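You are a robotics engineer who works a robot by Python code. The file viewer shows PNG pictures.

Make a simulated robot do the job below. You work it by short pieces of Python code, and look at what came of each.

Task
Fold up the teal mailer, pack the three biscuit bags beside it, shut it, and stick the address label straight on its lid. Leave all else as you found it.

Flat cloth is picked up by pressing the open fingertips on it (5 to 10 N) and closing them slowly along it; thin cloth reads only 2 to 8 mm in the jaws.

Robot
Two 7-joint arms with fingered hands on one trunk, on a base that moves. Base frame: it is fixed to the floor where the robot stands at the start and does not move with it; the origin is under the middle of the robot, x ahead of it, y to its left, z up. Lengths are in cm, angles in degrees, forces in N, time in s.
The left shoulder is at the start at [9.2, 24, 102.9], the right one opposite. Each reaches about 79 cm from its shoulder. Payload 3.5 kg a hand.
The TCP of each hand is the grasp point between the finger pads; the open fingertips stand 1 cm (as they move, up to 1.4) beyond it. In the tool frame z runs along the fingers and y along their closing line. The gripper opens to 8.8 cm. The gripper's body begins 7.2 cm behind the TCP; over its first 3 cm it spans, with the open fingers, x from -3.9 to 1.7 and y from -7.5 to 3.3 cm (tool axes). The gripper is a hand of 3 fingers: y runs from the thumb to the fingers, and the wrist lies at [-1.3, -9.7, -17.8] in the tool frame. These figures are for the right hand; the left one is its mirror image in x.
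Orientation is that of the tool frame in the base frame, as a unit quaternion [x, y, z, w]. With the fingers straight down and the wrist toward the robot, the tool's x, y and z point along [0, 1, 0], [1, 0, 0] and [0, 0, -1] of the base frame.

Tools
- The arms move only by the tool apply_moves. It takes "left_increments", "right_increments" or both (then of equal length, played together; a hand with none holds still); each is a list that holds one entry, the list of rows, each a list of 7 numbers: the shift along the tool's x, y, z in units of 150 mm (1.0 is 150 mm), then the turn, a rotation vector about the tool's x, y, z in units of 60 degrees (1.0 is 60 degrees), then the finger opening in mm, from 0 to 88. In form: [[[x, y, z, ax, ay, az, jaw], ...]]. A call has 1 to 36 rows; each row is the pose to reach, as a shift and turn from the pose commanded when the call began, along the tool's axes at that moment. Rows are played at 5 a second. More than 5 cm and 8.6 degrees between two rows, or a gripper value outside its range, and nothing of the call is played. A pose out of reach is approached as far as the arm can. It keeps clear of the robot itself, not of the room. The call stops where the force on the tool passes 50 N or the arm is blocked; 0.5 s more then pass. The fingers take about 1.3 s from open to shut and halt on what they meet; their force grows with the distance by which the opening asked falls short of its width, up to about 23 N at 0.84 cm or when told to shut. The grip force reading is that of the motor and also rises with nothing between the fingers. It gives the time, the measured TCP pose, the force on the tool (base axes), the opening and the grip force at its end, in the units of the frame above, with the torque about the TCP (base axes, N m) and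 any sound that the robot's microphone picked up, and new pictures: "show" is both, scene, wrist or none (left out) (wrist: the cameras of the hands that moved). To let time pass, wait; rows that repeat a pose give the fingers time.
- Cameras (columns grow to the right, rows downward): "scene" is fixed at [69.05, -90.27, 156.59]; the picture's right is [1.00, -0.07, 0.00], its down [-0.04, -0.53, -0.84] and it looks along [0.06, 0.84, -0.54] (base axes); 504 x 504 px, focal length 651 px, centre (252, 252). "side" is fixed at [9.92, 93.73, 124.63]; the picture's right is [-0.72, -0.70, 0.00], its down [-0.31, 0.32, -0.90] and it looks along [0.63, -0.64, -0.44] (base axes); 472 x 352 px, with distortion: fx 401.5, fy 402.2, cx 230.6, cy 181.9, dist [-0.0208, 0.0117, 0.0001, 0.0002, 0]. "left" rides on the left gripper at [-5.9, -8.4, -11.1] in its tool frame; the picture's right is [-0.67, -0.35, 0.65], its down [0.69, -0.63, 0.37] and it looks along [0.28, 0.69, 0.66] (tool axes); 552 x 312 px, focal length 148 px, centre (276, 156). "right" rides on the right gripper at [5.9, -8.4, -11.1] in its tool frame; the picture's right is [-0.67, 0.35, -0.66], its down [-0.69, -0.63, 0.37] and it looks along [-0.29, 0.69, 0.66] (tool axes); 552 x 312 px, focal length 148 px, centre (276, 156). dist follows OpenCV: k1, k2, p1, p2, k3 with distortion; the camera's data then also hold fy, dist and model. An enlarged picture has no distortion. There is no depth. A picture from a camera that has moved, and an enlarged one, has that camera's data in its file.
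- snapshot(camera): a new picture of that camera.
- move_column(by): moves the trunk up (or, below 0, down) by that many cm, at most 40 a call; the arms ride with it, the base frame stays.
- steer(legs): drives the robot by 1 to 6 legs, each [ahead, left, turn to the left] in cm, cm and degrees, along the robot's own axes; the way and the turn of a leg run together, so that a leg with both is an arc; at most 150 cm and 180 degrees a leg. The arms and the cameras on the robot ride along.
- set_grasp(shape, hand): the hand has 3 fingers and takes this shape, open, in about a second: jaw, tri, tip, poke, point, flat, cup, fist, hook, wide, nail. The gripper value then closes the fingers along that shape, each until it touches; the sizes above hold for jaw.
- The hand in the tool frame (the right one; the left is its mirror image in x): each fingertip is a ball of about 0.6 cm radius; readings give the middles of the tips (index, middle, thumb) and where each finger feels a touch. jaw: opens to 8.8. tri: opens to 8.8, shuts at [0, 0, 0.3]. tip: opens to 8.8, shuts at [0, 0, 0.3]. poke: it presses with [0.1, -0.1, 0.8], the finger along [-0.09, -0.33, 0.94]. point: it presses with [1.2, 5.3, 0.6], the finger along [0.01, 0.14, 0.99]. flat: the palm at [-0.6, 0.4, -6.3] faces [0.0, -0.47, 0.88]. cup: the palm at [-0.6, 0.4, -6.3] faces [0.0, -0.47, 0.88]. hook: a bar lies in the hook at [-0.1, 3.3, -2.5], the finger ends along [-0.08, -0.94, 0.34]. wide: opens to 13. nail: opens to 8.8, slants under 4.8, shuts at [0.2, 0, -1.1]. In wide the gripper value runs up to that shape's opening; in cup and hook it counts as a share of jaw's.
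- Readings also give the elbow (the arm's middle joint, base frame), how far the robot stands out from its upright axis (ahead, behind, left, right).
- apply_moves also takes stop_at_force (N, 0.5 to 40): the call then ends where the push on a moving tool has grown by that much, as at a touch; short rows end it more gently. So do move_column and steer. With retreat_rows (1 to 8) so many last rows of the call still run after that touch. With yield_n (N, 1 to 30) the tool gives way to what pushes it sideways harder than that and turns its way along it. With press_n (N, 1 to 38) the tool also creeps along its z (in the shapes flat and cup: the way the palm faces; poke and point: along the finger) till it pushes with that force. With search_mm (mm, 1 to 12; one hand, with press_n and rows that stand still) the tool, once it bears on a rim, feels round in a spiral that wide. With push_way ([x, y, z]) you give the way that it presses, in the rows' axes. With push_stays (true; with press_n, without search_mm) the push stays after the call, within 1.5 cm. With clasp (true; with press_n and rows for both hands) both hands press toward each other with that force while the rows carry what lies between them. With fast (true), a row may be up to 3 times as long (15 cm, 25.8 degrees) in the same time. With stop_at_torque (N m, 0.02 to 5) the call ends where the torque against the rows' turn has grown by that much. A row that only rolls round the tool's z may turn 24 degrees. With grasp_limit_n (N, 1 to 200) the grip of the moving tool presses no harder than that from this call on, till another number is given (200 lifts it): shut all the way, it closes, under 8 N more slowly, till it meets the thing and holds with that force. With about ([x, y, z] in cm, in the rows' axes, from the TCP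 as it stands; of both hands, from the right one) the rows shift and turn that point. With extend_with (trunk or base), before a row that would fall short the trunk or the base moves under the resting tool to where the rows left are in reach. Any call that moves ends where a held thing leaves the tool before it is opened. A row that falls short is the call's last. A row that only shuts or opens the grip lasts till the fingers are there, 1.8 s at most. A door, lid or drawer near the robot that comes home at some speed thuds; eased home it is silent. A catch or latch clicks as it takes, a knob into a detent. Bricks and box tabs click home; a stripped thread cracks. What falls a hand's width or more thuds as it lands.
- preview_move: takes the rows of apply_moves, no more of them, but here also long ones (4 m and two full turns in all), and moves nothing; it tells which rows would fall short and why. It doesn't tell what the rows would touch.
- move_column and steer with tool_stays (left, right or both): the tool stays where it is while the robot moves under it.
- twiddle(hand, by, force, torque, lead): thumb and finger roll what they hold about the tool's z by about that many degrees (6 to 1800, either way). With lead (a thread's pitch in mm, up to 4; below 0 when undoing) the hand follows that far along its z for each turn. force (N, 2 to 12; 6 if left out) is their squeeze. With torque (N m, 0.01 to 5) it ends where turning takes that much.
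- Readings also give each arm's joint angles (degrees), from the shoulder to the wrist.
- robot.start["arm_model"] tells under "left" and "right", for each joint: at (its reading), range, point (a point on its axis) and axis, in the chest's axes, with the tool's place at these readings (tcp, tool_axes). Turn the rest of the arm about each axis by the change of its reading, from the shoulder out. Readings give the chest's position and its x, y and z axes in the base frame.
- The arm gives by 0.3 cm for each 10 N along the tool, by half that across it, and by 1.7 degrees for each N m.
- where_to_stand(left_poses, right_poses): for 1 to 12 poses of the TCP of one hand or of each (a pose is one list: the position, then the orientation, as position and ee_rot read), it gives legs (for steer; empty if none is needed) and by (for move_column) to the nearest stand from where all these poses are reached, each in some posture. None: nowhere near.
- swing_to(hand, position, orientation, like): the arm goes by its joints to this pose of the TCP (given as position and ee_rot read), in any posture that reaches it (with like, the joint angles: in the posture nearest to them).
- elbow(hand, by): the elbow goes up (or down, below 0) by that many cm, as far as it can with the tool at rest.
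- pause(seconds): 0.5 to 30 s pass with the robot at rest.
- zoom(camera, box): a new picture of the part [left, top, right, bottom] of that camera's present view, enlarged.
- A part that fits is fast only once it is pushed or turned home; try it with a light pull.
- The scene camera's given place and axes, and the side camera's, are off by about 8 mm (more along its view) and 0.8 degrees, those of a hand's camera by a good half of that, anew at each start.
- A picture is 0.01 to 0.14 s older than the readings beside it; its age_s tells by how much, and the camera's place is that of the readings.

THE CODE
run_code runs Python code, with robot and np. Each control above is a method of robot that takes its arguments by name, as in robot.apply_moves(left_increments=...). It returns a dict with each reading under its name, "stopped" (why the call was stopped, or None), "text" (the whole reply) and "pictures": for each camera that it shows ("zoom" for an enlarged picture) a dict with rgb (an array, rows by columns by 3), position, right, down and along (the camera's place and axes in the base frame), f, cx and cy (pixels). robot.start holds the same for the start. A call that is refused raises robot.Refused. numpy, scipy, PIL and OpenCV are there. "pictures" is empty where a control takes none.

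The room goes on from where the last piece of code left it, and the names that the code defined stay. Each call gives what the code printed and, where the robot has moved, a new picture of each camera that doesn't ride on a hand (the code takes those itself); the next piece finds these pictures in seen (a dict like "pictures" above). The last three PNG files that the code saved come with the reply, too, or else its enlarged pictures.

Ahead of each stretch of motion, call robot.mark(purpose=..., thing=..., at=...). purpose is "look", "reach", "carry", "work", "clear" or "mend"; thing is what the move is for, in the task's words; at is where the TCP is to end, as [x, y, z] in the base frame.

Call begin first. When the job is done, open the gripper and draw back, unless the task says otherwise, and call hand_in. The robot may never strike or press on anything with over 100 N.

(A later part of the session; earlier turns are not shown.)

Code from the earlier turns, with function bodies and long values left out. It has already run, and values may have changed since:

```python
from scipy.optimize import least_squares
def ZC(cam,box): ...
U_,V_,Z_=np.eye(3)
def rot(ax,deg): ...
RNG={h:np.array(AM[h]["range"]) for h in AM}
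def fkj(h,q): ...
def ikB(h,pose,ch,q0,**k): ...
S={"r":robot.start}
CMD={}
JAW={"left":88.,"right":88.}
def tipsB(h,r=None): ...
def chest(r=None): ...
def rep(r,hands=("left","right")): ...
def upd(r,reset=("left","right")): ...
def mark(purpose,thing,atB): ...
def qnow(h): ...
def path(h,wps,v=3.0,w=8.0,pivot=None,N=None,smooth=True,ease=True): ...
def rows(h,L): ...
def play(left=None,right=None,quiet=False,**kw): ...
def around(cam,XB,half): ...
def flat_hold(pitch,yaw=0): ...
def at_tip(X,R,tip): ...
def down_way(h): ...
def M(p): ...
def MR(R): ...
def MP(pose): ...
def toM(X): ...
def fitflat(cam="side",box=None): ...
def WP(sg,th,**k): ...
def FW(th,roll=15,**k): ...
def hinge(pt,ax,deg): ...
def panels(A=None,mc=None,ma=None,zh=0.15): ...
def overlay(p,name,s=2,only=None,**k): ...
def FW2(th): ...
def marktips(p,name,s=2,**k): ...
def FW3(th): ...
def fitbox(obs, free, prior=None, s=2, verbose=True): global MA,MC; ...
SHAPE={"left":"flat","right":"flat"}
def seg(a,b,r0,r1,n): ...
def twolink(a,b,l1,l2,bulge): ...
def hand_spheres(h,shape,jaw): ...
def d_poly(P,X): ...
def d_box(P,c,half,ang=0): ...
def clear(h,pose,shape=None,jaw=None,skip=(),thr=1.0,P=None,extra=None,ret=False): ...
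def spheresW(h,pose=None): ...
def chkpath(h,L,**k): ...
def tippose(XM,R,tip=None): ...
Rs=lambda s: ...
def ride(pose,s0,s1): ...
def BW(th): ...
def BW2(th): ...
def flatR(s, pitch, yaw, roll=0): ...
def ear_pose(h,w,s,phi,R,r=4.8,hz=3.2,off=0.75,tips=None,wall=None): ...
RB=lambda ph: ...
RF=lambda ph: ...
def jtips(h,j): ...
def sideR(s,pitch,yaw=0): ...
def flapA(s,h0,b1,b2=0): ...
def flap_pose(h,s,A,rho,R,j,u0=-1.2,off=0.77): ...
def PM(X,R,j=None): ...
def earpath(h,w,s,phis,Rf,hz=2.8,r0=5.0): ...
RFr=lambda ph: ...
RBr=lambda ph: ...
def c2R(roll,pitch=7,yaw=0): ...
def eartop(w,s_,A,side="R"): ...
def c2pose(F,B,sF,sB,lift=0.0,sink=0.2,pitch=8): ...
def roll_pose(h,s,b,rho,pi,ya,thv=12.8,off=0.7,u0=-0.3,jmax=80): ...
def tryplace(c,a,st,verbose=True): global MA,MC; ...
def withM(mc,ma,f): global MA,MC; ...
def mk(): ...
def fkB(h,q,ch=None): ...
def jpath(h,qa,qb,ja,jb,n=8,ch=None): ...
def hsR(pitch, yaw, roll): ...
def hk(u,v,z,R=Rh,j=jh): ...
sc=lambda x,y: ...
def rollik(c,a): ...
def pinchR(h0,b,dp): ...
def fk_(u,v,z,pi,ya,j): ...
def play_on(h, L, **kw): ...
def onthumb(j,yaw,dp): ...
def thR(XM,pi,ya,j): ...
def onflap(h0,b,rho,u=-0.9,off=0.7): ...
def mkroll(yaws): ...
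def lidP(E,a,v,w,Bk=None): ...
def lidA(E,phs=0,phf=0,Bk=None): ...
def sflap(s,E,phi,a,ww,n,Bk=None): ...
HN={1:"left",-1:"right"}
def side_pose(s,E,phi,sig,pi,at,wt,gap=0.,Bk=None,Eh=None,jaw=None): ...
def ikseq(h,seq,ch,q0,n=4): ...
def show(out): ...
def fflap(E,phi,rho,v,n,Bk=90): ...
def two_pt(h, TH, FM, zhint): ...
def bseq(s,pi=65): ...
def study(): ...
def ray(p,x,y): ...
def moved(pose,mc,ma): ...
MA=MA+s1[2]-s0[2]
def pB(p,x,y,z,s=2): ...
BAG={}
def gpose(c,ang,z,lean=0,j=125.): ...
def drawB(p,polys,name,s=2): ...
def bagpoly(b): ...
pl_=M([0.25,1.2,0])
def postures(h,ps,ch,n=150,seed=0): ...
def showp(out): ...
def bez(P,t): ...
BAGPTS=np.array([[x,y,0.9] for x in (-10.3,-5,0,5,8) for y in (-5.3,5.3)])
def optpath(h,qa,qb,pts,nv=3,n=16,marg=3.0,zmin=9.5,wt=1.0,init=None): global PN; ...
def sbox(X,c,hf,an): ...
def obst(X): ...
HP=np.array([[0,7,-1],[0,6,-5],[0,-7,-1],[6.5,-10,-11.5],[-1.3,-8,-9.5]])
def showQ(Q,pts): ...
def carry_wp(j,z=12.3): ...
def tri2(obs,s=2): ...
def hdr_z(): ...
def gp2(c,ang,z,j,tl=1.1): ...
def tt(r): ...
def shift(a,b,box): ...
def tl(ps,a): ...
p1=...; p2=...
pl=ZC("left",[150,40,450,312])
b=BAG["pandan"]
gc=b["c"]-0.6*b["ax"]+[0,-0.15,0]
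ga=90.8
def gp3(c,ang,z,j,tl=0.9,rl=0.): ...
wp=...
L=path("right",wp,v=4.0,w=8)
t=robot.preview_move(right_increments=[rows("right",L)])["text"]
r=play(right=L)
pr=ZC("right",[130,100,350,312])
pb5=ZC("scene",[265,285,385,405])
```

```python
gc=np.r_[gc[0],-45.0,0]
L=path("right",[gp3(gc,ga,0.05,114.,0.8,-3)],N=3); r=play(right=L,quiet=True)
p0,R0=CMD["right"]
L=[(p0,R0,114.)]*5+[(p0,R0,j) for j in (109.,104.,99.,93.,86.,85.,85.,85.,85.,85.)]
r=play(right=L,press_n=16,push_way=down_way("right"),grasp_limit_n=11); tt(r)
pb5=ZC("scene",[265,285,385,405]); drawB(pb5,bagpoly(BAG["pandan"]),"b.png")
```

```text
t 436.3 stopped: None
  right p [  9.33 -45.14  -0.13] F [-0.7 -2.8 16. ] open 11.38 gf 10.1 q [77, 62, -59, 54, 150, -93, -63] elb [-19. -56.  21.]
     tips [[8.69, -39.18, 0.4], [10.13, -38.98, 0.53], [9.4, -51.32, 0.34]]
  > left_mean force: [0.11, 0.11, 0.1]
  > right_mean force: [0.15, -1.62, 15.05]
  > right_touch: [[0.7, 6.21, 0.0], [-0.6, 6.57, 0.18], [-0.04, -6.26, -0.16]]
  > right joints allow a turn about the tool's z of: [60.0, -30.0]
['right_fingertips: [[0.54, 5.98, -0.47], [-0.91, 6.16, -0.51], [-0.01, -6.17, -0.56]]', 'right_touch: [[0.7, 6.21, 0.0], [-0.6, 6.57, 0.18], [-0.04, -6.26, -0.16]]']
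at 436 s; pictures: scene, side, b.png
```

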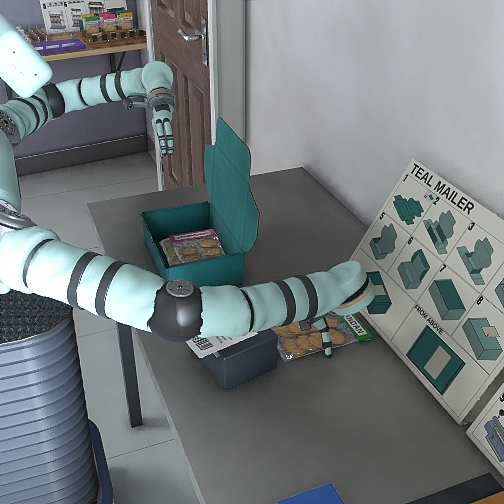

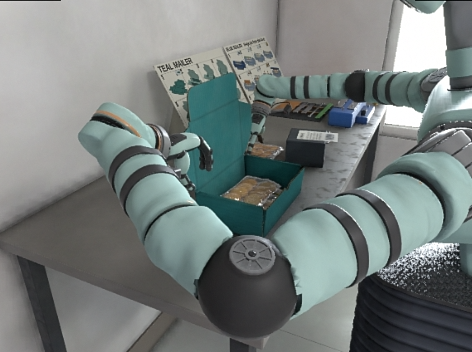

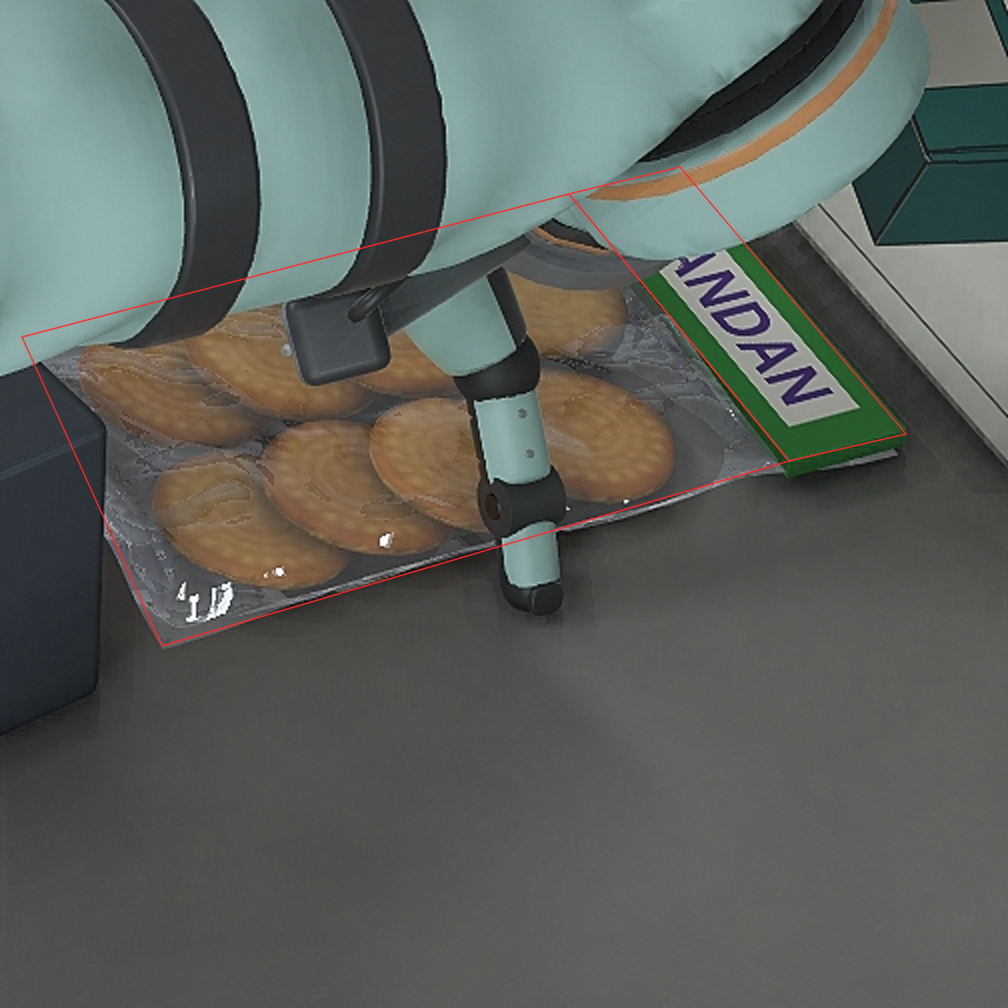

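```python
p0,R0=CMD["right"]
r=play(right=[(p0,R0,85.)]*9,press_n=13,push_way=down_way("right"),grasp_limit_n=19); tt(r)
```

```text
t 438.3 stopped: None
  right p [  9.46 -45.27   0.26] F [-0.9 -2.1 13.4] open 10.47 gf 18.9 q [77, 62, -59, 54, 150, -93, -62] elb [-19. -56.  22.]
     tips [[8.87, -39.81, 0.47], [10.31, -39.66, 0.58], [9.59, -50.88, 0.38]]
  > left_mean force: [0.04, -0.25, 0.08]
  > right_mean force: [0.01, -2.95, 15.48]
  > right_touch: [[0.59, 5.14, -0.32], [-0.63, 5.68, 0.31], [0.04, -5.73, -0.22]]
  > right joints allow a turn about the tool's z of: [60.0, -30.0]
['right_fingertips: [[0.51, 5.47, -0.18], [-0.93, 5.6, -0.2], [-0.06, -5.61, -0.18]]', 'right_touch: [[0.59, 5.14, -0.32], [-0.63, 5.68, 0.31], [0.04, -5.73, -0.22]]']
at 438 s; pictures: scene, side
```

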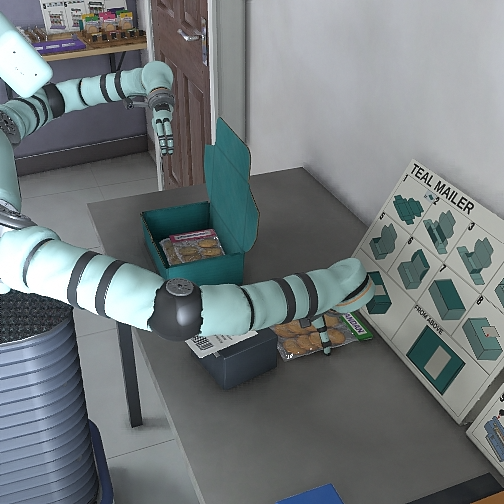

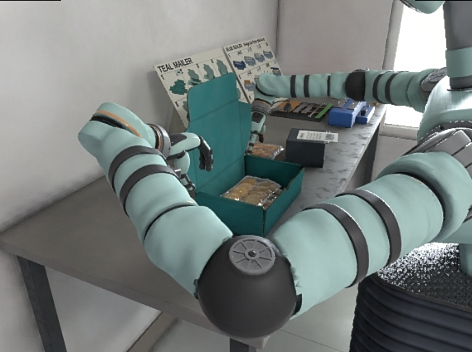

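```python
p0,R0=CMD["right"]; R1=rot(R0.apply([0,1,0]),2.5)*R0
r=play(right=[(p0,R1,85.)]*4,press_n=11,push_way=down_way("right"),quiet=True); tt(r); print(tipsB("right",r).round(2).tolist(),r["right_opening"])
p0,R0=CMD["right"]
mark("carry","pandan biscuit bag",gpose(pl_,MA,3)[0])
L=[(p0+[0,0,dz],R0,85.) for dz in (0.15,0.4,0.8,1.4,1.9,1.9,1.9)]
r=play_on("right",L,grasp_limit_n=6); rep(r,("right",)); tt(r)
pb6=ZC("scene",[265,285,385,405]); drawB(pb6,bagpoly(BAG["pandan"]),"b.png")
```

```text
['right_fingertips: [[0.49, 5.6, -0.23], [-0.93, 5.6, -0.2], [0.02, -5.49, -0.07]]', 'right_touch: [[0.52, 5.23, -0.32], [-0.76, 5.5, 0.15], [0.16, -5.51, -0.18]]']
[[8.82, -39.64, 0.66], [10.24, -39.61, 0.66], [9.47, -50.72, 0.43]] 10.21
t 440.9 stopped: None
  right p [  9.28 -45.07   1.73] F [-0.1 -0.9 -0.6] open 10.28 gf 5.8 q [76, 60, -51, 52, 149, -102, -55] elb [-18. -55.  21.]
     tips [[8.72, -39.48, 2.05], [10.12, -39.39, 1.97], [9.36, -50.67, 1.84]]
  > left_mean force: [-0.04, 0.39, -0.2]
  > right_mean force: [-0.19, -0.33, -0.42]
  > right_touch: [[0.51, 5.22, -0.35], [-0.96, 5.27, -0.15], [-0.04, -5.13, -0.65]]
  > right joints allow a turn about the tool's z of: [180.0, -20.0]
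['right_fingertips: [[0.49, 5.6, -0.23], [-0.91, 5.67, -0.14], [0.0, -5.6, -0.2]]', 'right_touch: [[0.51, 5.22, -0.35], [-0.96, 5.27, -0.15], [-0.04, -5.13, -0.65]]']
at 441 s; pictures: scene, side, b.png
```

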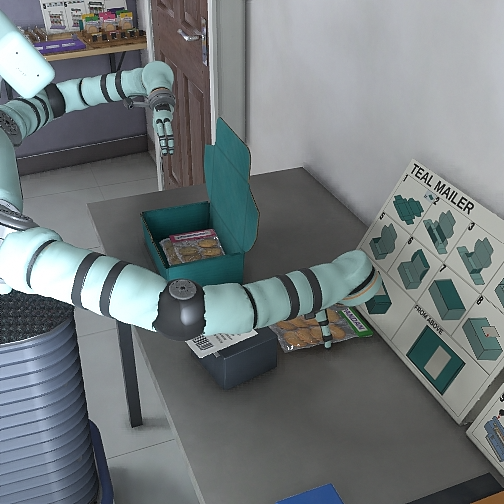

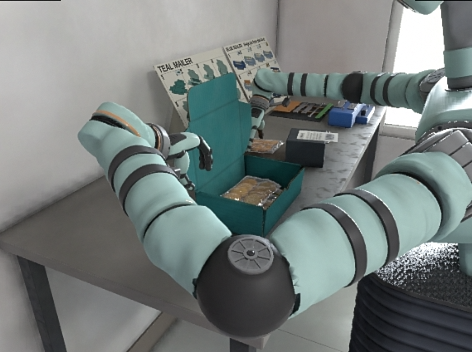

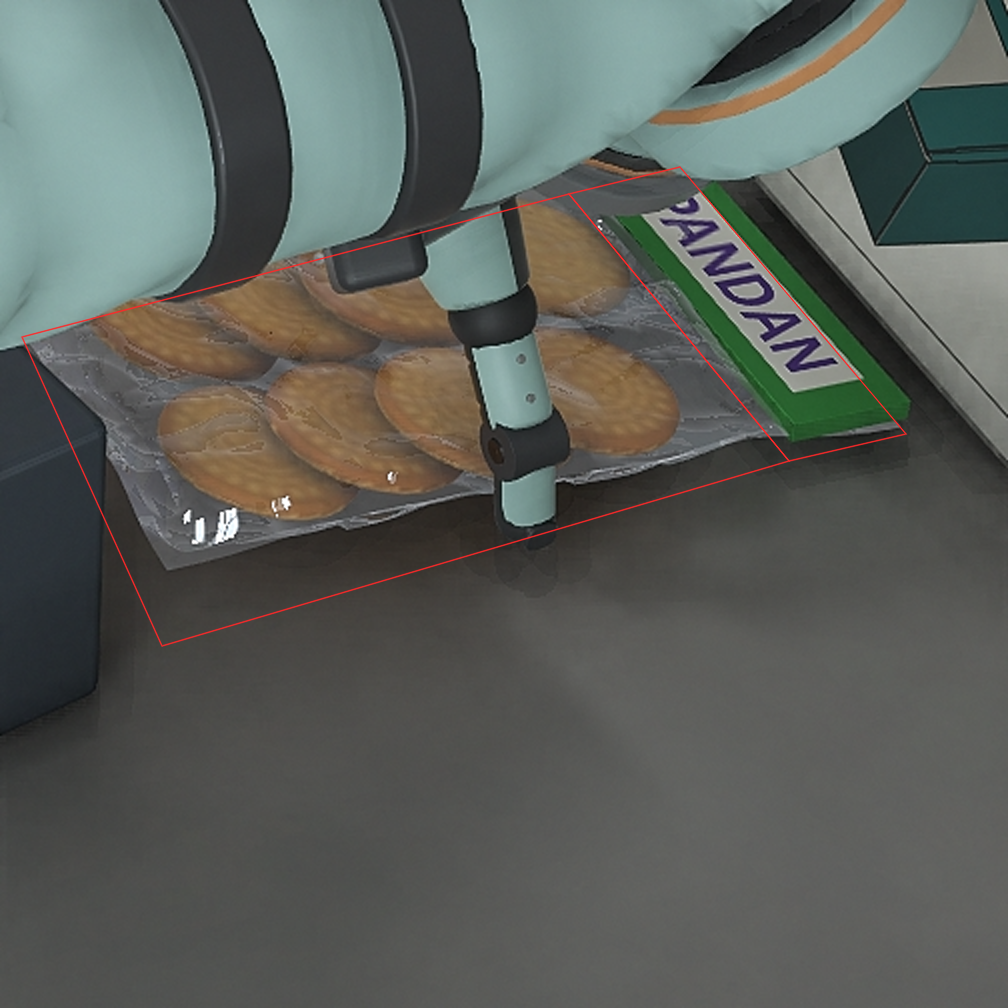

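```python
upd(S["r"],("right",))
pl3=M([0.2,0.7,0]); g3=lambda c,a,z: gp3(c,a,z,85.,0.8,-4)
wp=[g3((9.6,-45),89,5.5),g3((9,-45.5),78,10),g3((6,-46),50,11.8),g3((0.5,-44.5),20,11.9),g3((-5.3,-37),4,11.9),g3((-6.2,-24),0,11.9),g3(pl3+[-0.5,-1.6,0],MA,11.3),g3(pl3,MA,8.5),g3(pl3,MA,4.6)]
L=path("right",wp,v=3.4,w=7.2); print(len(L))
print([round(float(obst(p+R.apply(np.vstack([HP,BAGPTS*[0.95,1,0.7]]))).min()),1) for p,R,j in L])
t=robot.preview_move(right_increments=[rows("right",L)])["text"]; print(t)
if t.startswith("every"):
    r=play(right=L); tt(r)
    p1=ZC("scene",[122,160,272,310]); overlay(p1,"a.png",only=["base","F","B","SL","SR"]); p2=ZC("side",[190,125,320,230]); overlay(p2,"b.png",only=["base","F","B","SL","SR"])
    pr=ZC("right",[30,60,350,312]); overlay(pr,"c.png",only=["base","F","B","SL","SR"])
```

```text
24
[2.0, 1.9, 1.3, 1.7, 2.2, 2.7, 2.9, 2.9, 2.9, 3.0, 3.0, 3.2, 3.5, 3.6, 3.6, 2.2, 2.2, 2.3, 2.2, 2.0, 1.7, 0.8, -2.6, -3.2]
every row is in reach
right fingertips at the last pose, as now bent (base frame): [[69.2, 34.1, 82.8], [69.7, 32.7, 82.8], [58.7, 30.4, 82.6]]
t 446.8 stopped: None
  right p [ -4.78 -12.05   4.5 ] F [-0.4  0.7 -0.1] open 10.43 gf 6.0 q [101, 35, -80, 117, 90, -118, 142] elb [-11. -40.  26.]
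     tips [[0.81, -11.54, 4.78], [0.99, -12.91, 4.78], [-10.39, -12.05, 4.61]]
  > right_touch: [[0.48, 5.19, -0.31], [-0.89, 5.29, -0.18], [0.0, -5.29, -0.6]]
  > right joints allow a turn about the tool's z of: [40.0, -170.0]
['right_fingertips: [[0.49, 5.6, -0.23], [-0.87, 5.78, -0.13], [0.0, -5.6, -0.2]]', 'right_touch: [[0.48, 5.19, -0.31], [-0.89, 5.29, -0.18], [0.0, -5.29, -0.6]]']
at 447 s; pictures: scene, side, a.png, b.png, c.png
```

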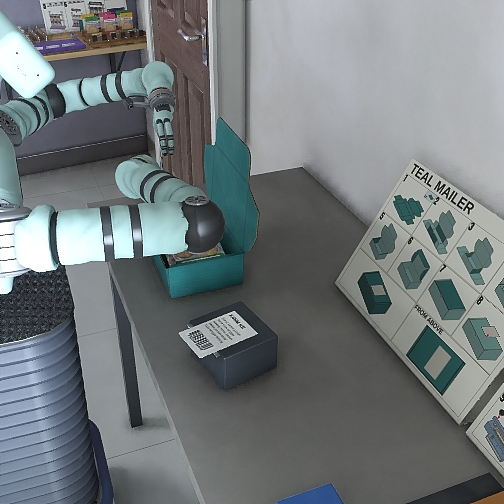

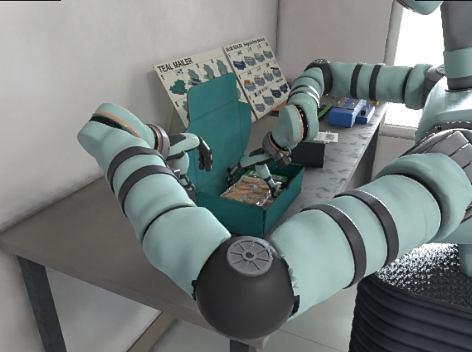

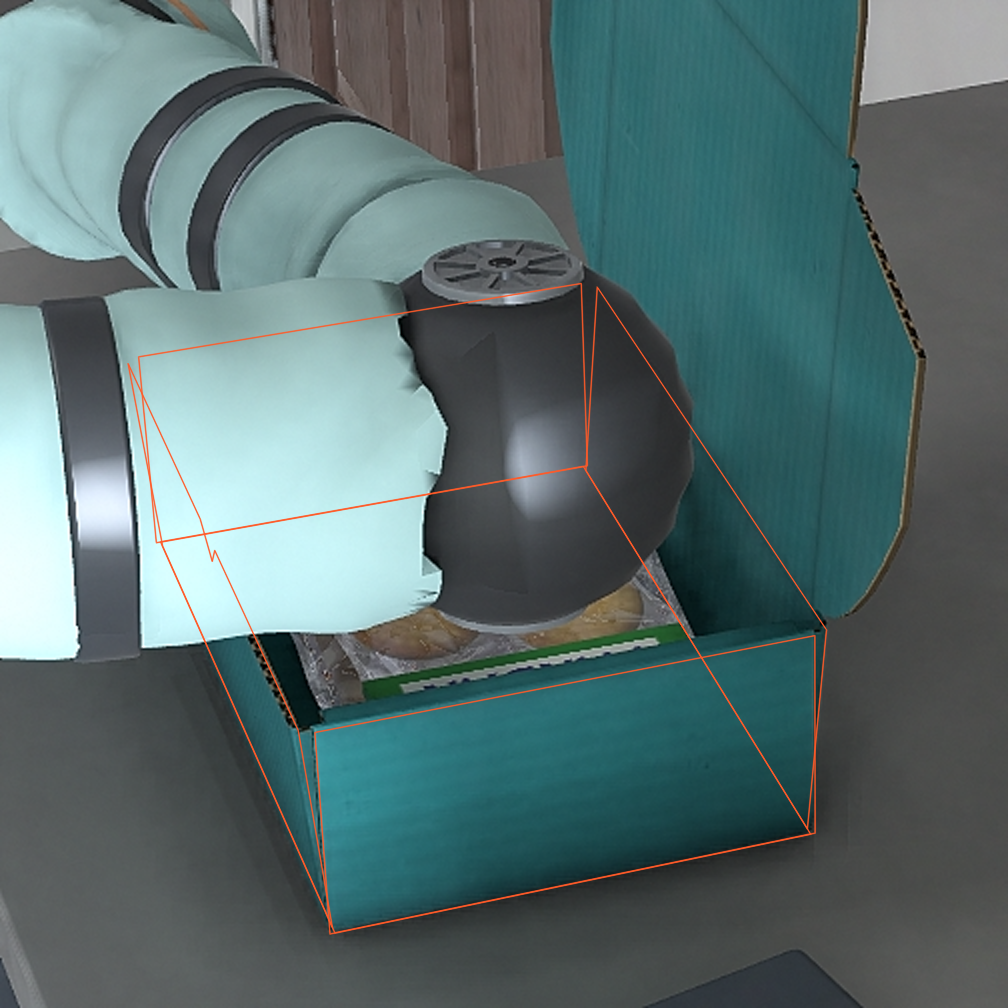

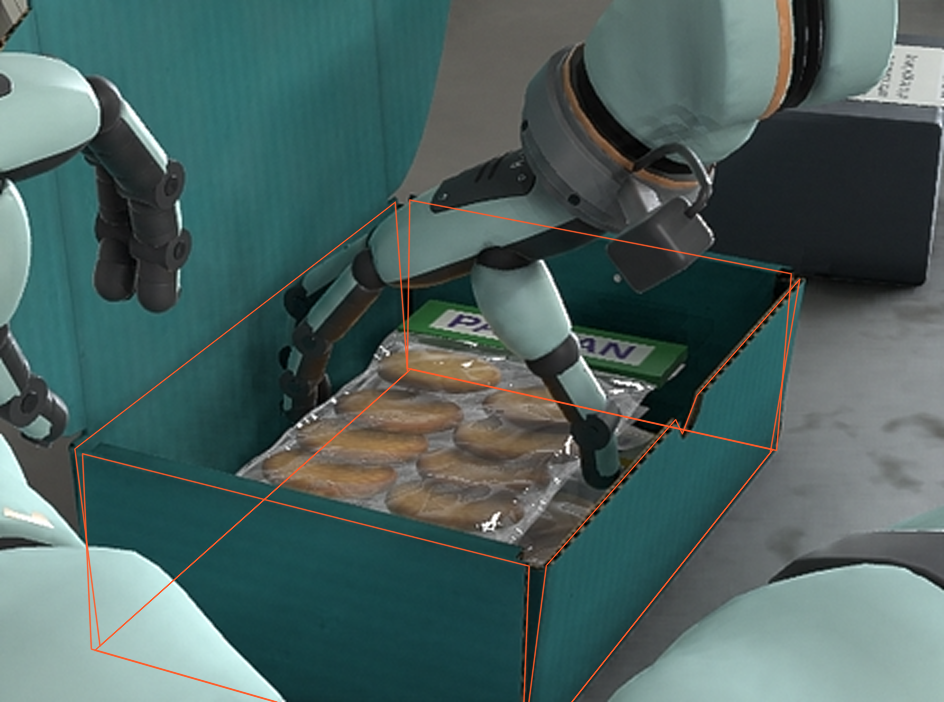

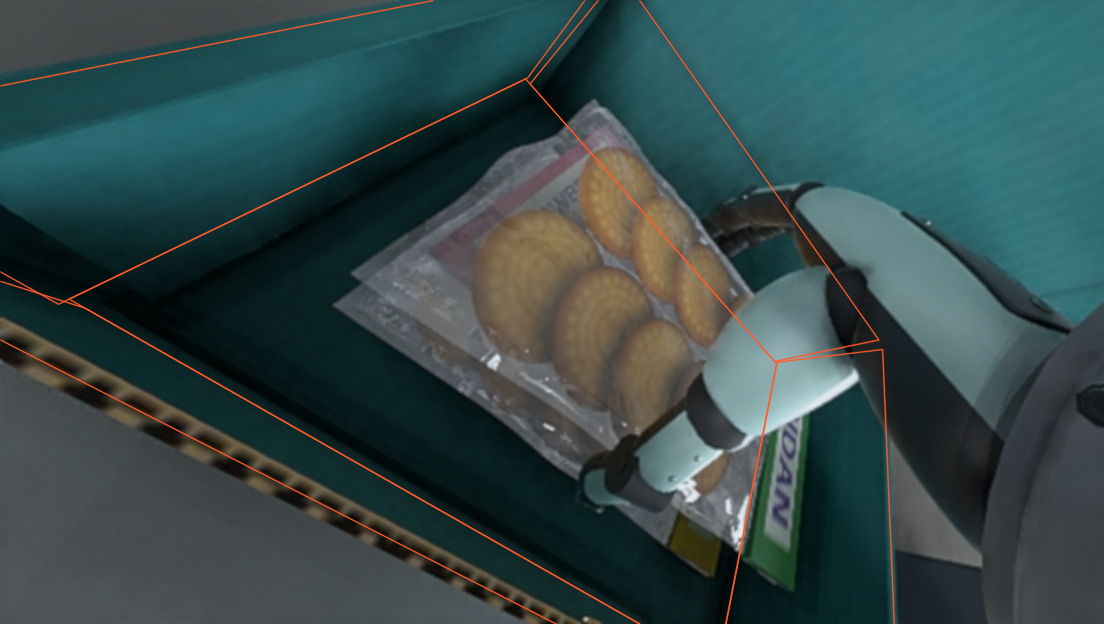

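```python
L=path("right",[gp3(pl3,MA,2.5,85.,0.3,-3)],N=6,ease=False)
r=play(right=L,stop_at_force=1.5); tt(r)
p0,R0=CMD["right"]
mark("clear","pandan biscuit bag",p0+[0,0,10])
r=play_on("right",[(p0+[0,0,0.05],R0,106.),(p0+[0,0,0.1],R0,110.),(p0+[0,0,0.4],R0,110.),(p0+[0,0,1.8],R0,110.)]); rep(r,("right",))
p2=ZC("side",[190,125,320,230]); overlay(p2,"b.png",only=["base","F","B","SL","SR"])
pr=ZC("right",[30,60,350,312]); overlay(pr,"c.png",only=["base","F","B","SL","SR"])
```

```text
t 448.5 stopped: stopped in row 6 (right hand): the force on the tool changed by as much as was asked; the commanded pose now lies on the row's line, as far along as the tool got
  right p [ -4.74 -11.92   3.08] F [-0.6  0.5  0.3] open 10.44 gf 6.1 q [99, 34, -81, 117, 87, -118, 142] elb [-11. -40.  25.]
     tips [[0.85, -11.41, 3.36], [1.04, -12.78, 3.34], [-10.34, -11.91, 3.2]]
  > right_touch: [[0.45, 5.18, -0.31], [-0.86, 5.22, -0.19], [-0.04, -5.19, -0.62]]
  > right joints allow a turn about the tool's z of: [20.0, -170.0]
  > stopped in row 6 (right hand): the force on the tool changed by as much as was asked; the commanded pose now lies on the row's line, as far along as the tool got
['right_fingertips: [[0.49, 5.6, -0.23], [-0.87, 5.78, -0.13], [0.0, -5.6, -0.2]]', 'right_touch: [[0.45, 5.18, -0.31], [-0.86, 5.22, -0.19], [-0.04, -5.19, -0.62]]']
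t 449.9 stopped: None
  right p [ -4.83 -12.1    4.87] F [ 0.4 -0.4 -0.1] open 10.76 gf 0.0 q [101, 36, -80, 118, 90, -118, 142] elb [-12. -41.  26.]
     tips [[1.21, -11.63, 5.27], [1.23, -13.08, 5.28], [-10.97, -12.04, 5.32]]
  > right joints allow a turn about the tool's z of: [50.0, -170.0]
at 450 s; pictures: scene, side, b.png, c.png
```

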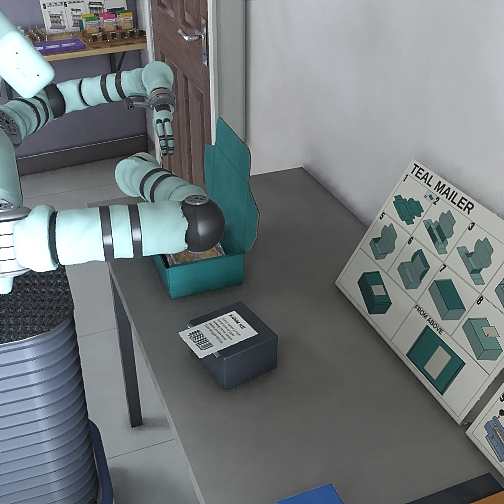

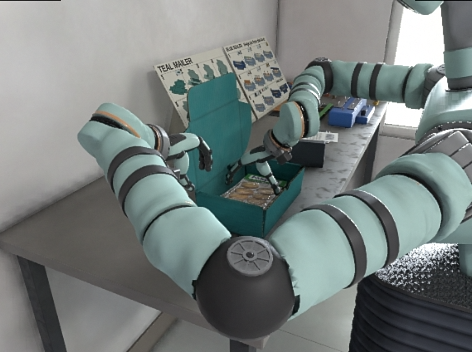

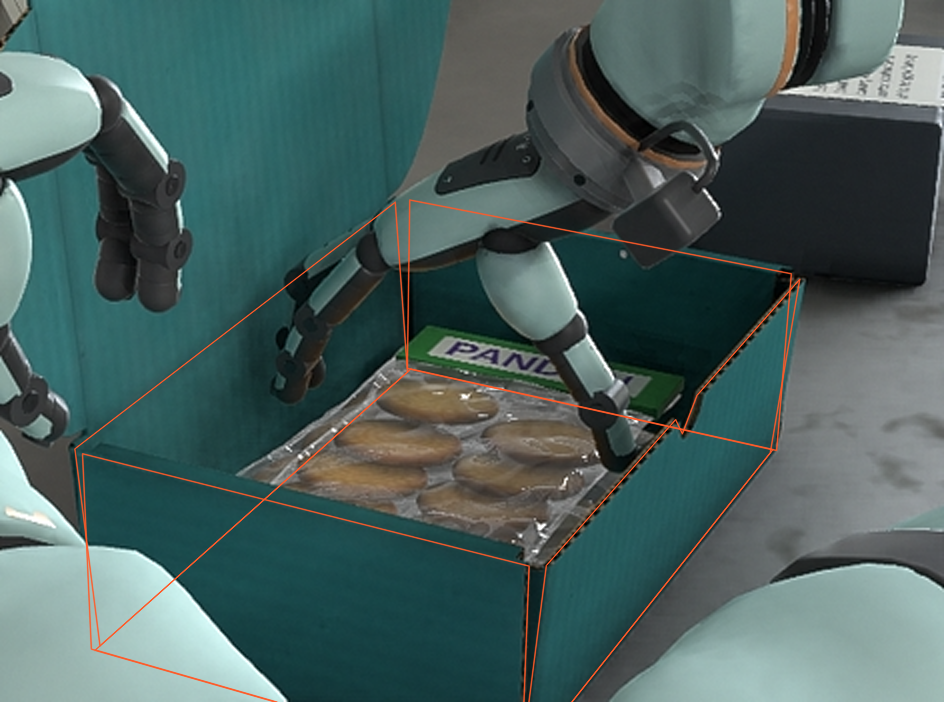

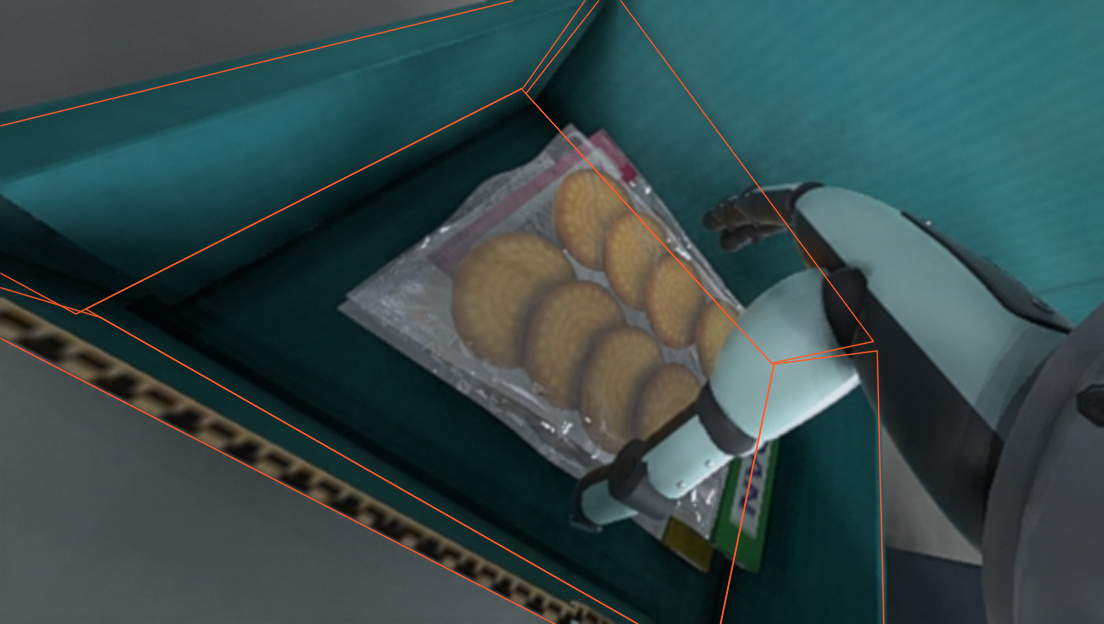

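```python
print("pandan hdr",toM(pB(p2,428,326,3.4)).round(2),toM(pB(p2,682,378,3.4)).round(2)); print("film",toM(pB(pr,346,296,3.0)).round(2),toM(pB(pr,571,124,3.0)).round(2))
p1=ZC("scene",[140,105,300,265]); overlay(p1,"a.png",only=["Lid","LL","LR","LF","B"]); p2=ZC("side",[165,62,325,212]); overlay(p2,"b.png",only=["Lid","LL","LR","LF","B"])
pl=ZC("left",[0,0,552,312]); overlay(pl,"c.png",only=["Lid","LL","LR","LF","B"])
```

```text
pandan hdr [ 5.79 -9.69  3.4 ] [-4.55 -9.89  3.4 ]
film [-5.01  8.61  3.  ] [5.63 8.86 3.  ]
at 450 s; pictures: a.png, b.png, c.png
```

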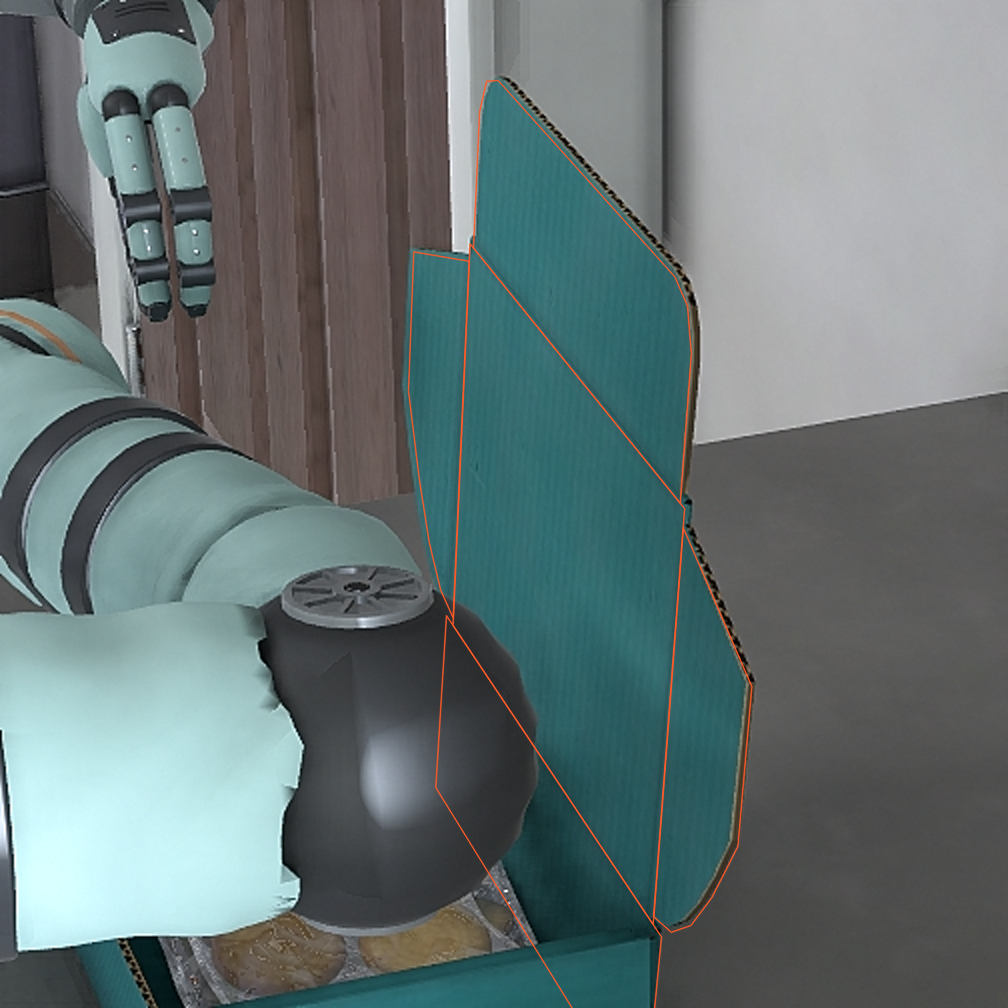

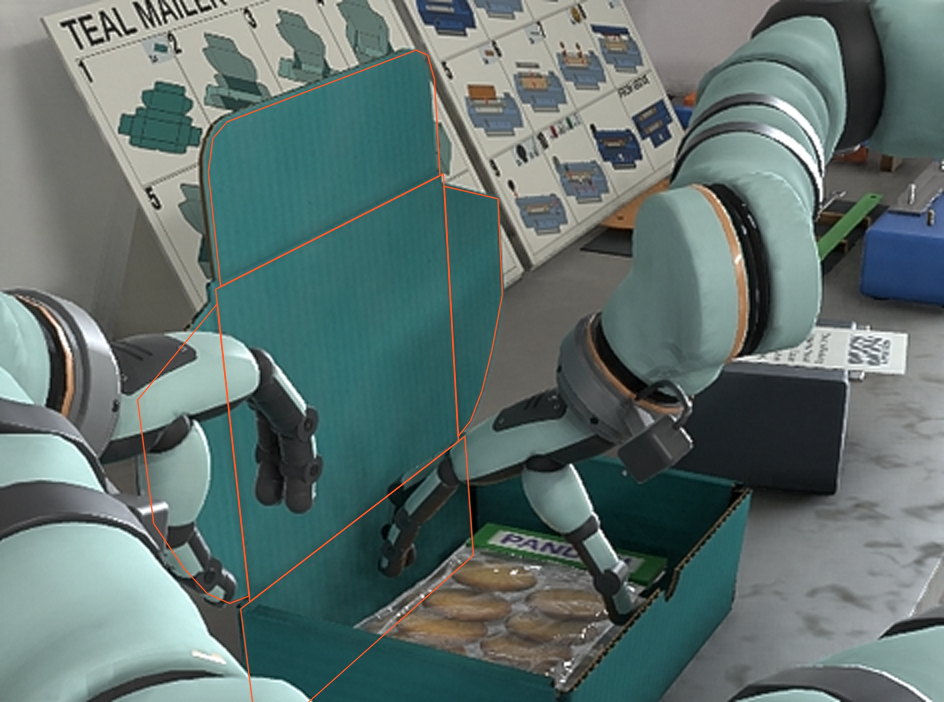

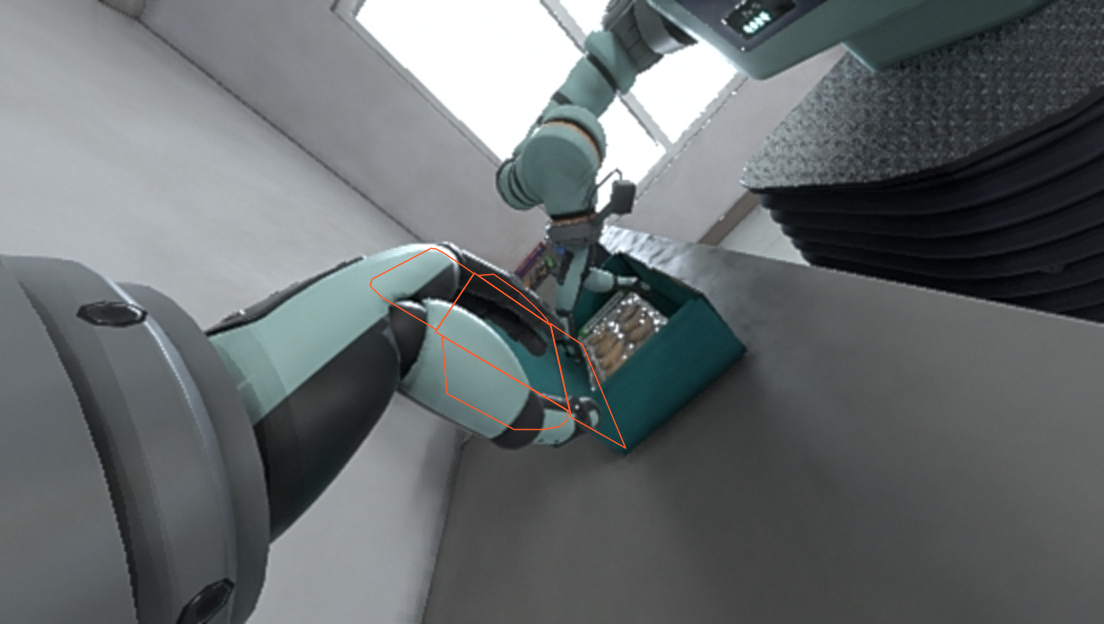

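```python
def inflap(s,E,phi,X,Bk=None):
    X=toM(X); o=sflap(s,E,phi,0,0,0,Bk); A=np.array([sflap(s,E,phi,*e,Bk)-o for e in np.eye(3)]); return (X-o)@A.T
PI=65
def bseq(s,pi=PI):
    K=[(94,0,46,9.6,5.0,0.55,85,84),(94,0,60,9.6,5.2,0,85,84),(94,25,60,9.6,5.2,0,85,84),(94,50,54,9.6,5.0,0,85,84),(93,75,32,9.9,4.4,0,85,84),(92,96,8,10.4,3.8,0,86,84),
       (70,96,8,10.4,3.8,0,89,70),(50,94,8,10.4,3.8,0,90,55),(35,92,8,10.4,3.8,0,90,42)]
    return [(E,ph,Bk,side_pose(s,E,ph,sg,pi,at,wt,gap=g,Bk=Bk,Eh=Eh)) for E,ph,sg,at,wt,g,Bk,Eh in K]
for s in (-1,1):
    h=HN[s]; sq=bseq(s); print(h)
    for E,ph,Bk,ps in sq:
        T=ps[0]+ps[1].apply(jtips(h,ps[2])); print(E,ph,ps[2],inflap(s,E,ph,T,Bk).round(1).tolist(),clear(h,ps,shape="jaw",P=panels(lidA(E,ph,0,Bk)),thr=0.5))
    show(ikseq(h,[x[3] for x in sq],chest(),[80,60,-80,110,-40,30,110] if s<0 else qnow("left")))
```

```text
right
94 0 34.5 [[11.0, 2.3, -2.3], [11.1, 1.3, -1.3], [9.6, 5.0, 1.3]] {}
94 0 31.5 [[11.0, 2.0, -1.9], [11.2, 1.2, -0.8], [9.6, 5.2, 0.8]] {'LR': ('thumbtip', 0.0)}
94 25 31.5 [[11.3, 2.1, -1.9], [11.5, 1.4, -0.8], [9.6, 5.2, 0.8]] {'LR': ('thumbtip', -0.0)}
94 50 26.0 [[11.3, 2.7, -1.9], [11.5, 1.8, -0.8], [9.6, 5.0, 0.8]] {'LR': ('thumbtip', -0.0)}
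93 75 12.5 [[11.0, 3.8, -1.4], [11.2, 2.6, -0.8], [9.9, 4.4, 0.8]] {'LR': ('thumbtip', -0.0)}
92 96 6.0 [[11.2, 4.2, -0.9], [11.4, 2.8, -0.8], [10.4, 3.8, 0.8]] {'LR': ('thumbtip', 0.0)}
70 96 5.5 [[11.2, 4.1, -0.9], [11.2, 2.7, -0.8], [10.4, 3.8, 0.8]] {'LR': ('thumbtip', -0.0)}
50 94 5.5 [[11.2, 4.0, -0.9], [11.1, 2.6, -0.8], [10.4, 3.8, 0.8]] {'LR': ('thumbtip', 0.0)}
35 92 5.5 [[11.2, 4.0, -0.9], [11.0, 2.6, -0.8], [10.4, 3.8, 0.8]] {'LR': ('thumbtip', -0.0)}
    0 [106  49 -82  50 -72 133  26] e 0.0 elb [-13. -47.  31.]
    1 [100  58 -73  64 -61 110  51] e 0.0 elb [-15. -51.  29.]
    2 [ 90  73 -64  91 -50  70  86] e 0.0 elb [-21. -58.  29.]
    3 [ 90  83 -66 110 -51  40 115] e 0.0 elb [-25. -61.  30.]
    4 [ 94  84 -71 115 -53  32 125] e 0.0 elb [-25. -61.  31.]
    5 [ 95  82 -72 113 -52  34 122] e 0.0 elb [-24. -60.  32.]
    6 [ 95  90 -79 130 -59  13 126] e 0.0 elb [-27. -62.  32.]
    7 [100  93 -96 140 -56  -8 112] e 0.0 elb [-29. -63.  33.]
    8 [ 84  91 -90 143 -58 -18  97] e 0.0 elb [-29. -64.  30.]
left
94 0 34.5 [[11.0, 2.3, -2.3], [11.1, 1.3, -1.3], [9.6, 5.0, 1.3]] {}
94 0 31.5 [[11.0, 2.0, -1.9], [11.2, 1.2, -0.8], [9.6, 5.2, 0.8]] {'LL': ('thumbtip', 0.0)}
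94 25 31.5 [[11.3, 2.1, -1.9], [11.5, 1.4, -0.8], [9.6, 5.2, 0.8]] {'LL': ('thumbtip', 0.0)}
94 50 26.0 [[11.3, 2.7, -1.9], [11.5, 1.8, -0.8], [9.6, 5.0, 0.8]] {'LL': ('thumbtip', -0.0)}
93 75 12.5 [[11.0, 3.8, -1.4], [11.2, 2.6, -0.8], [9.9, 4.4, 0.8]] {'LL': ('thumbtip', 0.0)}
92 96 6.0 [[11.2, 4.2, -0.9], [11.4, 2.8, -0.8], [10.4, 3.8, 0.8]] {'LL': ('thumbtip', 0.0)}
70 96 5.5 [[11.2, 4.1, -0.9], [11.2, 2.7, -0.8], [10.4, 3.8, 0.8]] {'LL': ('thumbtip', 0.0)}
50 94 5.5 [[11.2, 4.0, -0.9], [11.1, 2.6, -0.8], [10.4, 3.8, 0.8]] {'LL': ('thumbtip', -0.0)}
35 92 5.5 [[11.2, 4.0, -0.9], [11.0, 2.6, -0.8], [10.4, 3.8, 0.8]] {'LL': ('thumbtip', -0.0)}
    0 [101  48 -70  50 -84 138  27] e 0.0 elb [-13.  21.  29.]
    1 [ 94  57 -62  64 -71 114  53] e 0.0 elb [-15.  26.  27.]
    2 [ 82  71 -52  91 -59  75  90] e 0.0 elb [-20.  33.  26.]
    3 [ 80  81 -54 109 -59  45 119] e 0.0 elb [-24.  36.  28.]
    4 [ 84  83 -59 114 -61  37 128] e 0.0 elb [-25.  36.  29.]
    5 [ 87  81 -62 113 -59  39 125] e 0.0 elb [-24.  35.  30.]
    6 [ 85  90 -67 130 -64  17 128] e 0.0 elb [-28.  37.  31.]
    7 [ 96  94 -92 140 -64  -6 118] e 0.0 elb [-29.  38.  33.]
    8 [ 81  93 -87 143 -63 -17 101] e 0.0 elb [-29.  38.  30.]
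at 450 s; pictures: none, as the robot has not moved
```

```python
def pre_b(s):
    ps=side_pose(s,94,0,50,PI,9.6,5.0,gap=0.8,Bk=85,Eh=84); return (ps[0]+rot(Z_,MA).apply([0,s*3.8,2.2]),ps[1],ps[2])
def optpath2(h,qa,qb,ja,jb,init,n=14,marg=2.0,P=None,qmax=None):
    P=P or panels(); ch=chest(); ts=np.linspace(0,1,n+1); nv=len(init); R_=RNG[h].astype(float).copy()
    if qmax: R_[0,1]=qmax; R_[2,0]=-qmax
    HS=[hand_spheres(h,"jaw",ja+(jb-ja)*t)[0][::2] for t in ts]
    polys=[X for nme,(T,X) in P.items() if nme in ("Lid","LL","LR","LF","F","B","SL","SR")]
    def mk(x): Pp=[qa]+list(x.reshape(nv,7))+[qb]; return np.array([bez(Pp,t) for t in ts])
    def res(x):
        Q=mk(x); ps=[fkB(h,q,ch) for q in Q]; Pp=np.array([p for p,R in ps])
        out=list((np.diff(Q,axis=0)*0.06).ravel())+list((np.diff(Pp,axis=0)*0.6).ravel())+list((np.diff(Pp,2,axis=0)*1.2).ravel())
        X=np.vstack([p+R.apply(A[:,:3]) for (p,R),A in zip(ps[1:-1],HS[1:-1])]); rr=np.concatenate([A[:,3] for A in HS[1:-1]])
        d=np.min([d_poly(X,Y) for Y in polys]+[sbox(X,[-8.6,-46.8,0],[7.5,6,7.7],12.7),X[:,2]],axis=0)-rr
        out+=list(np.maximum(0,marg-d)*2)+list((np.maximum(0,Q-(R_[:,1]-10))+np.maximum(0,R_[:,0]+10-Q)).ravel()*0.5)
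        return np.array(out)
    return mk(least_squares(res,np.array(init,float).ravel(),max_nfev=20).x)
ch=chest()
qa,_,_=ikB("right",gpose(M([-1.2,0,0]),MA+4,11)[:2],ch,qnow("right"))
qb,e,_=ikB("right",pre_b(-1)[:2],ch,[106,55,-85,55,-72,125,30]); print(qa.round(),qb.round(),e)
Q=optpath2("right",qa,qb,80,40,[[115,55,-90,135,60,-55,95],[112,85,-100,135,-10,30,85],[106,80,-95,100,-55,85,65]],qmax=128)
for q,j in zip(Q,np.linspace(80,40,len(Q))):
    p,R=fkB("right",q); print(np.round(q).astype(int),toM(p).round(1),clear("right",(p,R,j),shape="jaw",thr=1.8))
```

```text
[ 105.   41.  -73.  123.   97. -116.  138.] [108.  54. -84.  51. -70. 134.  27.] 0.0007685665272020187
[ 105   41  -73  123   97 -116  138] [-1.2 -0.  11. ] {}
[104  52 -74 129  85 -95 131] [-0.5 -1.4 11.6] {}
[103  62 -77 132  72 -75 122] [ 0.1 -2.8 12.2] {}
[102  70 -81 134  60 -56 113] [ 0.7 -4.3 12.9] {}
[101  77 -85 134  49 -38 104] [ 1.3 -5.7 13.6] {}
[100  82 -88 131  38 -20  96] [ 1.9 -7.2 14.3] {}
[100  85 -90 127  27  -3  89] [ 2.5 -8.8 15. ] {}
[ 99  86 -92 120  17  15  82] [  3.1 -10.4  15.7] {}
[ 99  85 -92 113   6  32  76] [  3.6 -12.   16.4] {}
[ 99  83 -91 104  -4  50  71] [  4.1 -13.5  17. ] {}
[100  79 -90  94 -15  67  66] [  4.7 -15.   17.7] {}
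[101  74 -88  83 -27  84  59] [  5.5 -16.3  18.4] {}
[103  68 -86  73 -40 101  52] [  6.4 -17.3  19.1] {}
[105  62 -84  62 -54 118  41] [  7.5 -17.8  19.8] {'LR': ('middletip', 1.6)}
[108  54 -84  51 -70 134  27] [  8.6 -17.7  20.3] {'LR': ('middletip', 0.9)}
at 450 s; pictures: none, as the robot has not moved
```

```python
SQ={s:bseq(s) for s in (-1,1)}
upd(S["r"]); JAW["left"]=37.
k0={s:SQ[s][0][3] for s in (-1,1)}
JAWs=JAW["right"]; JAW["right"]=88.
p0,R0=CMD["right"]
wr=[(p0+[-0.4,-0.2,3],R0,85.)]+[fkB("right",q)+(float(j),) for q,j in zip(Q,np.linspace(80,40,len(Q)))]+[k0[-1]]
LR_=path("right",wr,v=3.0,w=7.8); N=len(LR_); print(N)
LL_=path("left",[pre_b(1),k0[1]],N=12); LL_=[CMD["left"]+(37.,)]*(N-12)+LL_
chkpath("right",LR_[2:],shape="jaw",thr=0.6); chkpath("left",LL_,shape="jaw",thr=0.6)
mark("reach","mailer's lid side flaps",k0[-1][0])
r=robot.set_grasp(shape="jaw",hand="right"); SHAPE["right"]="jaw"; S["r"]=r
t=robot.preview_move(right_increments=[rows("right",LR_)],left_increments=[rows("left",LL_)])["text"]; print(t)
```

```text
24
   row 20 {'LR': ('thumbtip', 0.5)}
   row 21 {'LR': ('thumbtip', 0.6)}
   row 22 {'LL': ('thumbtip', 0.6)}
   row 23 {'LL': ('thumbtip', 0.6)}
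right hand would fall short: row 20, 21, 22, 23, 24 (row 20: joint 5 at its end (1 is at the shoulder); short by 1.3 cm and 10.0 degrees; another posture of the arm reaches the last pose; with extend_with the robot looks for a place from which the rows are in reach)
left fingertips at the last pose, as now bent (base frame): [[66.7, 45.7, 96.5], [67.9, 45.0, 96.6], [69.4, 49.4, 94.8]]
right fingertips at the last pose, as now bent (base frame): [[71.8, 21.8, 97.5], [72.4, 23.1, 97.6], [80.5, 17.8, 94.1]]
at 451 s; pictures: scene, side
```

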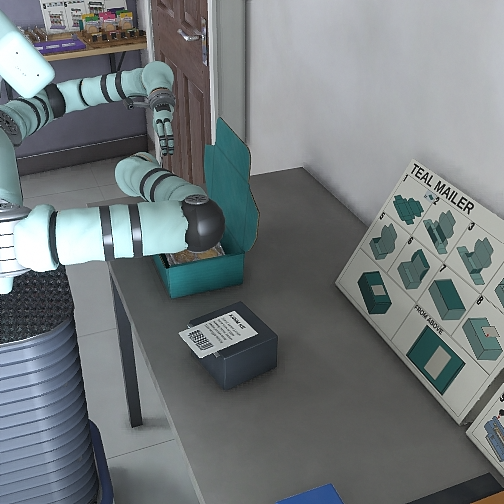

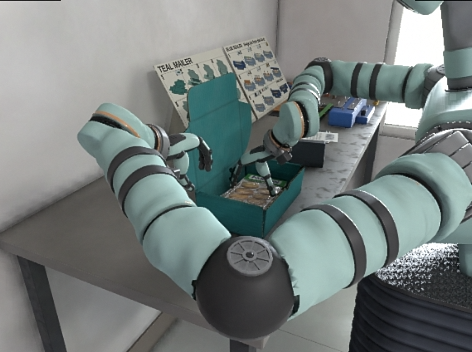

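```python
def viaQ(qs,n=14): return np.array([bez(qs,t) for t in np.linspace(0,1,n+1)])
def mkLR(Q):
    wr=[(p0+[-0.4,-0.2,3],R0,85.)]+[fkB("right",q)+(float(j),) for q,j in zip(Q,np.linspace(80,40,len(Q)))]+[k0[-1]]
    return path("right",wr,v=3.0,w=7.8)
VAR={}
bump=np.sin(np.linspace(0,np.pi,len(Q)))[:,None]
for name,dq in {"q5-20":[0,0,0,0,-20,0,20],"q5-40":[0,0,0,0,-40,0,40],"q5+20":[0,0,0,0,20,0,-20]}.items():
    Q2=Q+bump*np.array(dq); L=mkLR(Q2); VAR[name]=L
    t=robot.preview_move(right_increments=[rows("right",L)])["text"].split("\n")[0]; print(name,len(L),t[:150])
    chkpath("right",L[2:-3],shape="jaw",thr=1.2)
```

```text
q5-20 25 right hand would fall short: row 20, 21, 22, 23, 24, 25 (row 20: joint 5 at its end (1 is at the shoulder); short by 0.7 cm and 4.0 degrees; another p
   row 3 {'Lid': ('middle', 1.2)}
   row 4 {'Lid': ('middle', 0.7)}
   row 5 {'Lid': ('middle', 0.6)}
   row 6 {'Lid': ('middle', 0.7)}
   row 7 {'Lid': ('middle', 1.0)}
   row 19 {'LR': ('middletip', 1.0)}
q5-40 28 every row is in reach
   row 3 {'Lid': ('middle', 0.7)}
   row 4 {'Lid': ('middle', 0.0)}
   row 5 {'Lid': ('middle', -0.3), 'LF': ('middle', 0.5)}
   row 6 {'Lid': ('middle', -0.3), 'LF': ('middle', -0.3)}
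   row 7 {'Lid': ('middle', 0.1), 'LF': ('middle', 0.1)}
   row 8 {'Lid': ('middle', 0.7), 'LF': ('middle', 0.6)}
   row 16 {'LR': ('middle', 0.9)}
   row 17 {'LR': ('middle', 0.7)}
   row 18 {'LR': ('middle', 0.5)}
   row 19 {'LR': ('middle', 0.4)}
   row 20 {'LR': ('middle', 0.8)}
   row 21 {'LR': ('middle', 0.8)}
   row 22 {'LR': ('middletip', 0.7)}
q5+20 26 right hand would fall short: row 21, 22, 23, 24, 25, 26 (row 21: joint 5 at its end (1 is at the shoulder); short by 0.7 cm and 7.0 degrees; another p
   row 11 {'Lid': ('middle', 1.1), 'LF': ('middle', 1.2)}
   row 12 {'LF': ('middle', 1.2)}
   row 17 {'LR': ('thumbtip', 1.0)}
   row 18 {'LR': ('thumbtip', 0.6)}
   row 19 {'LR': ('thumbtip', 0.5)}
   row 20 {'LR': ('thumbtip', 1.0)}
at 451 s; pictures: scene, side
```

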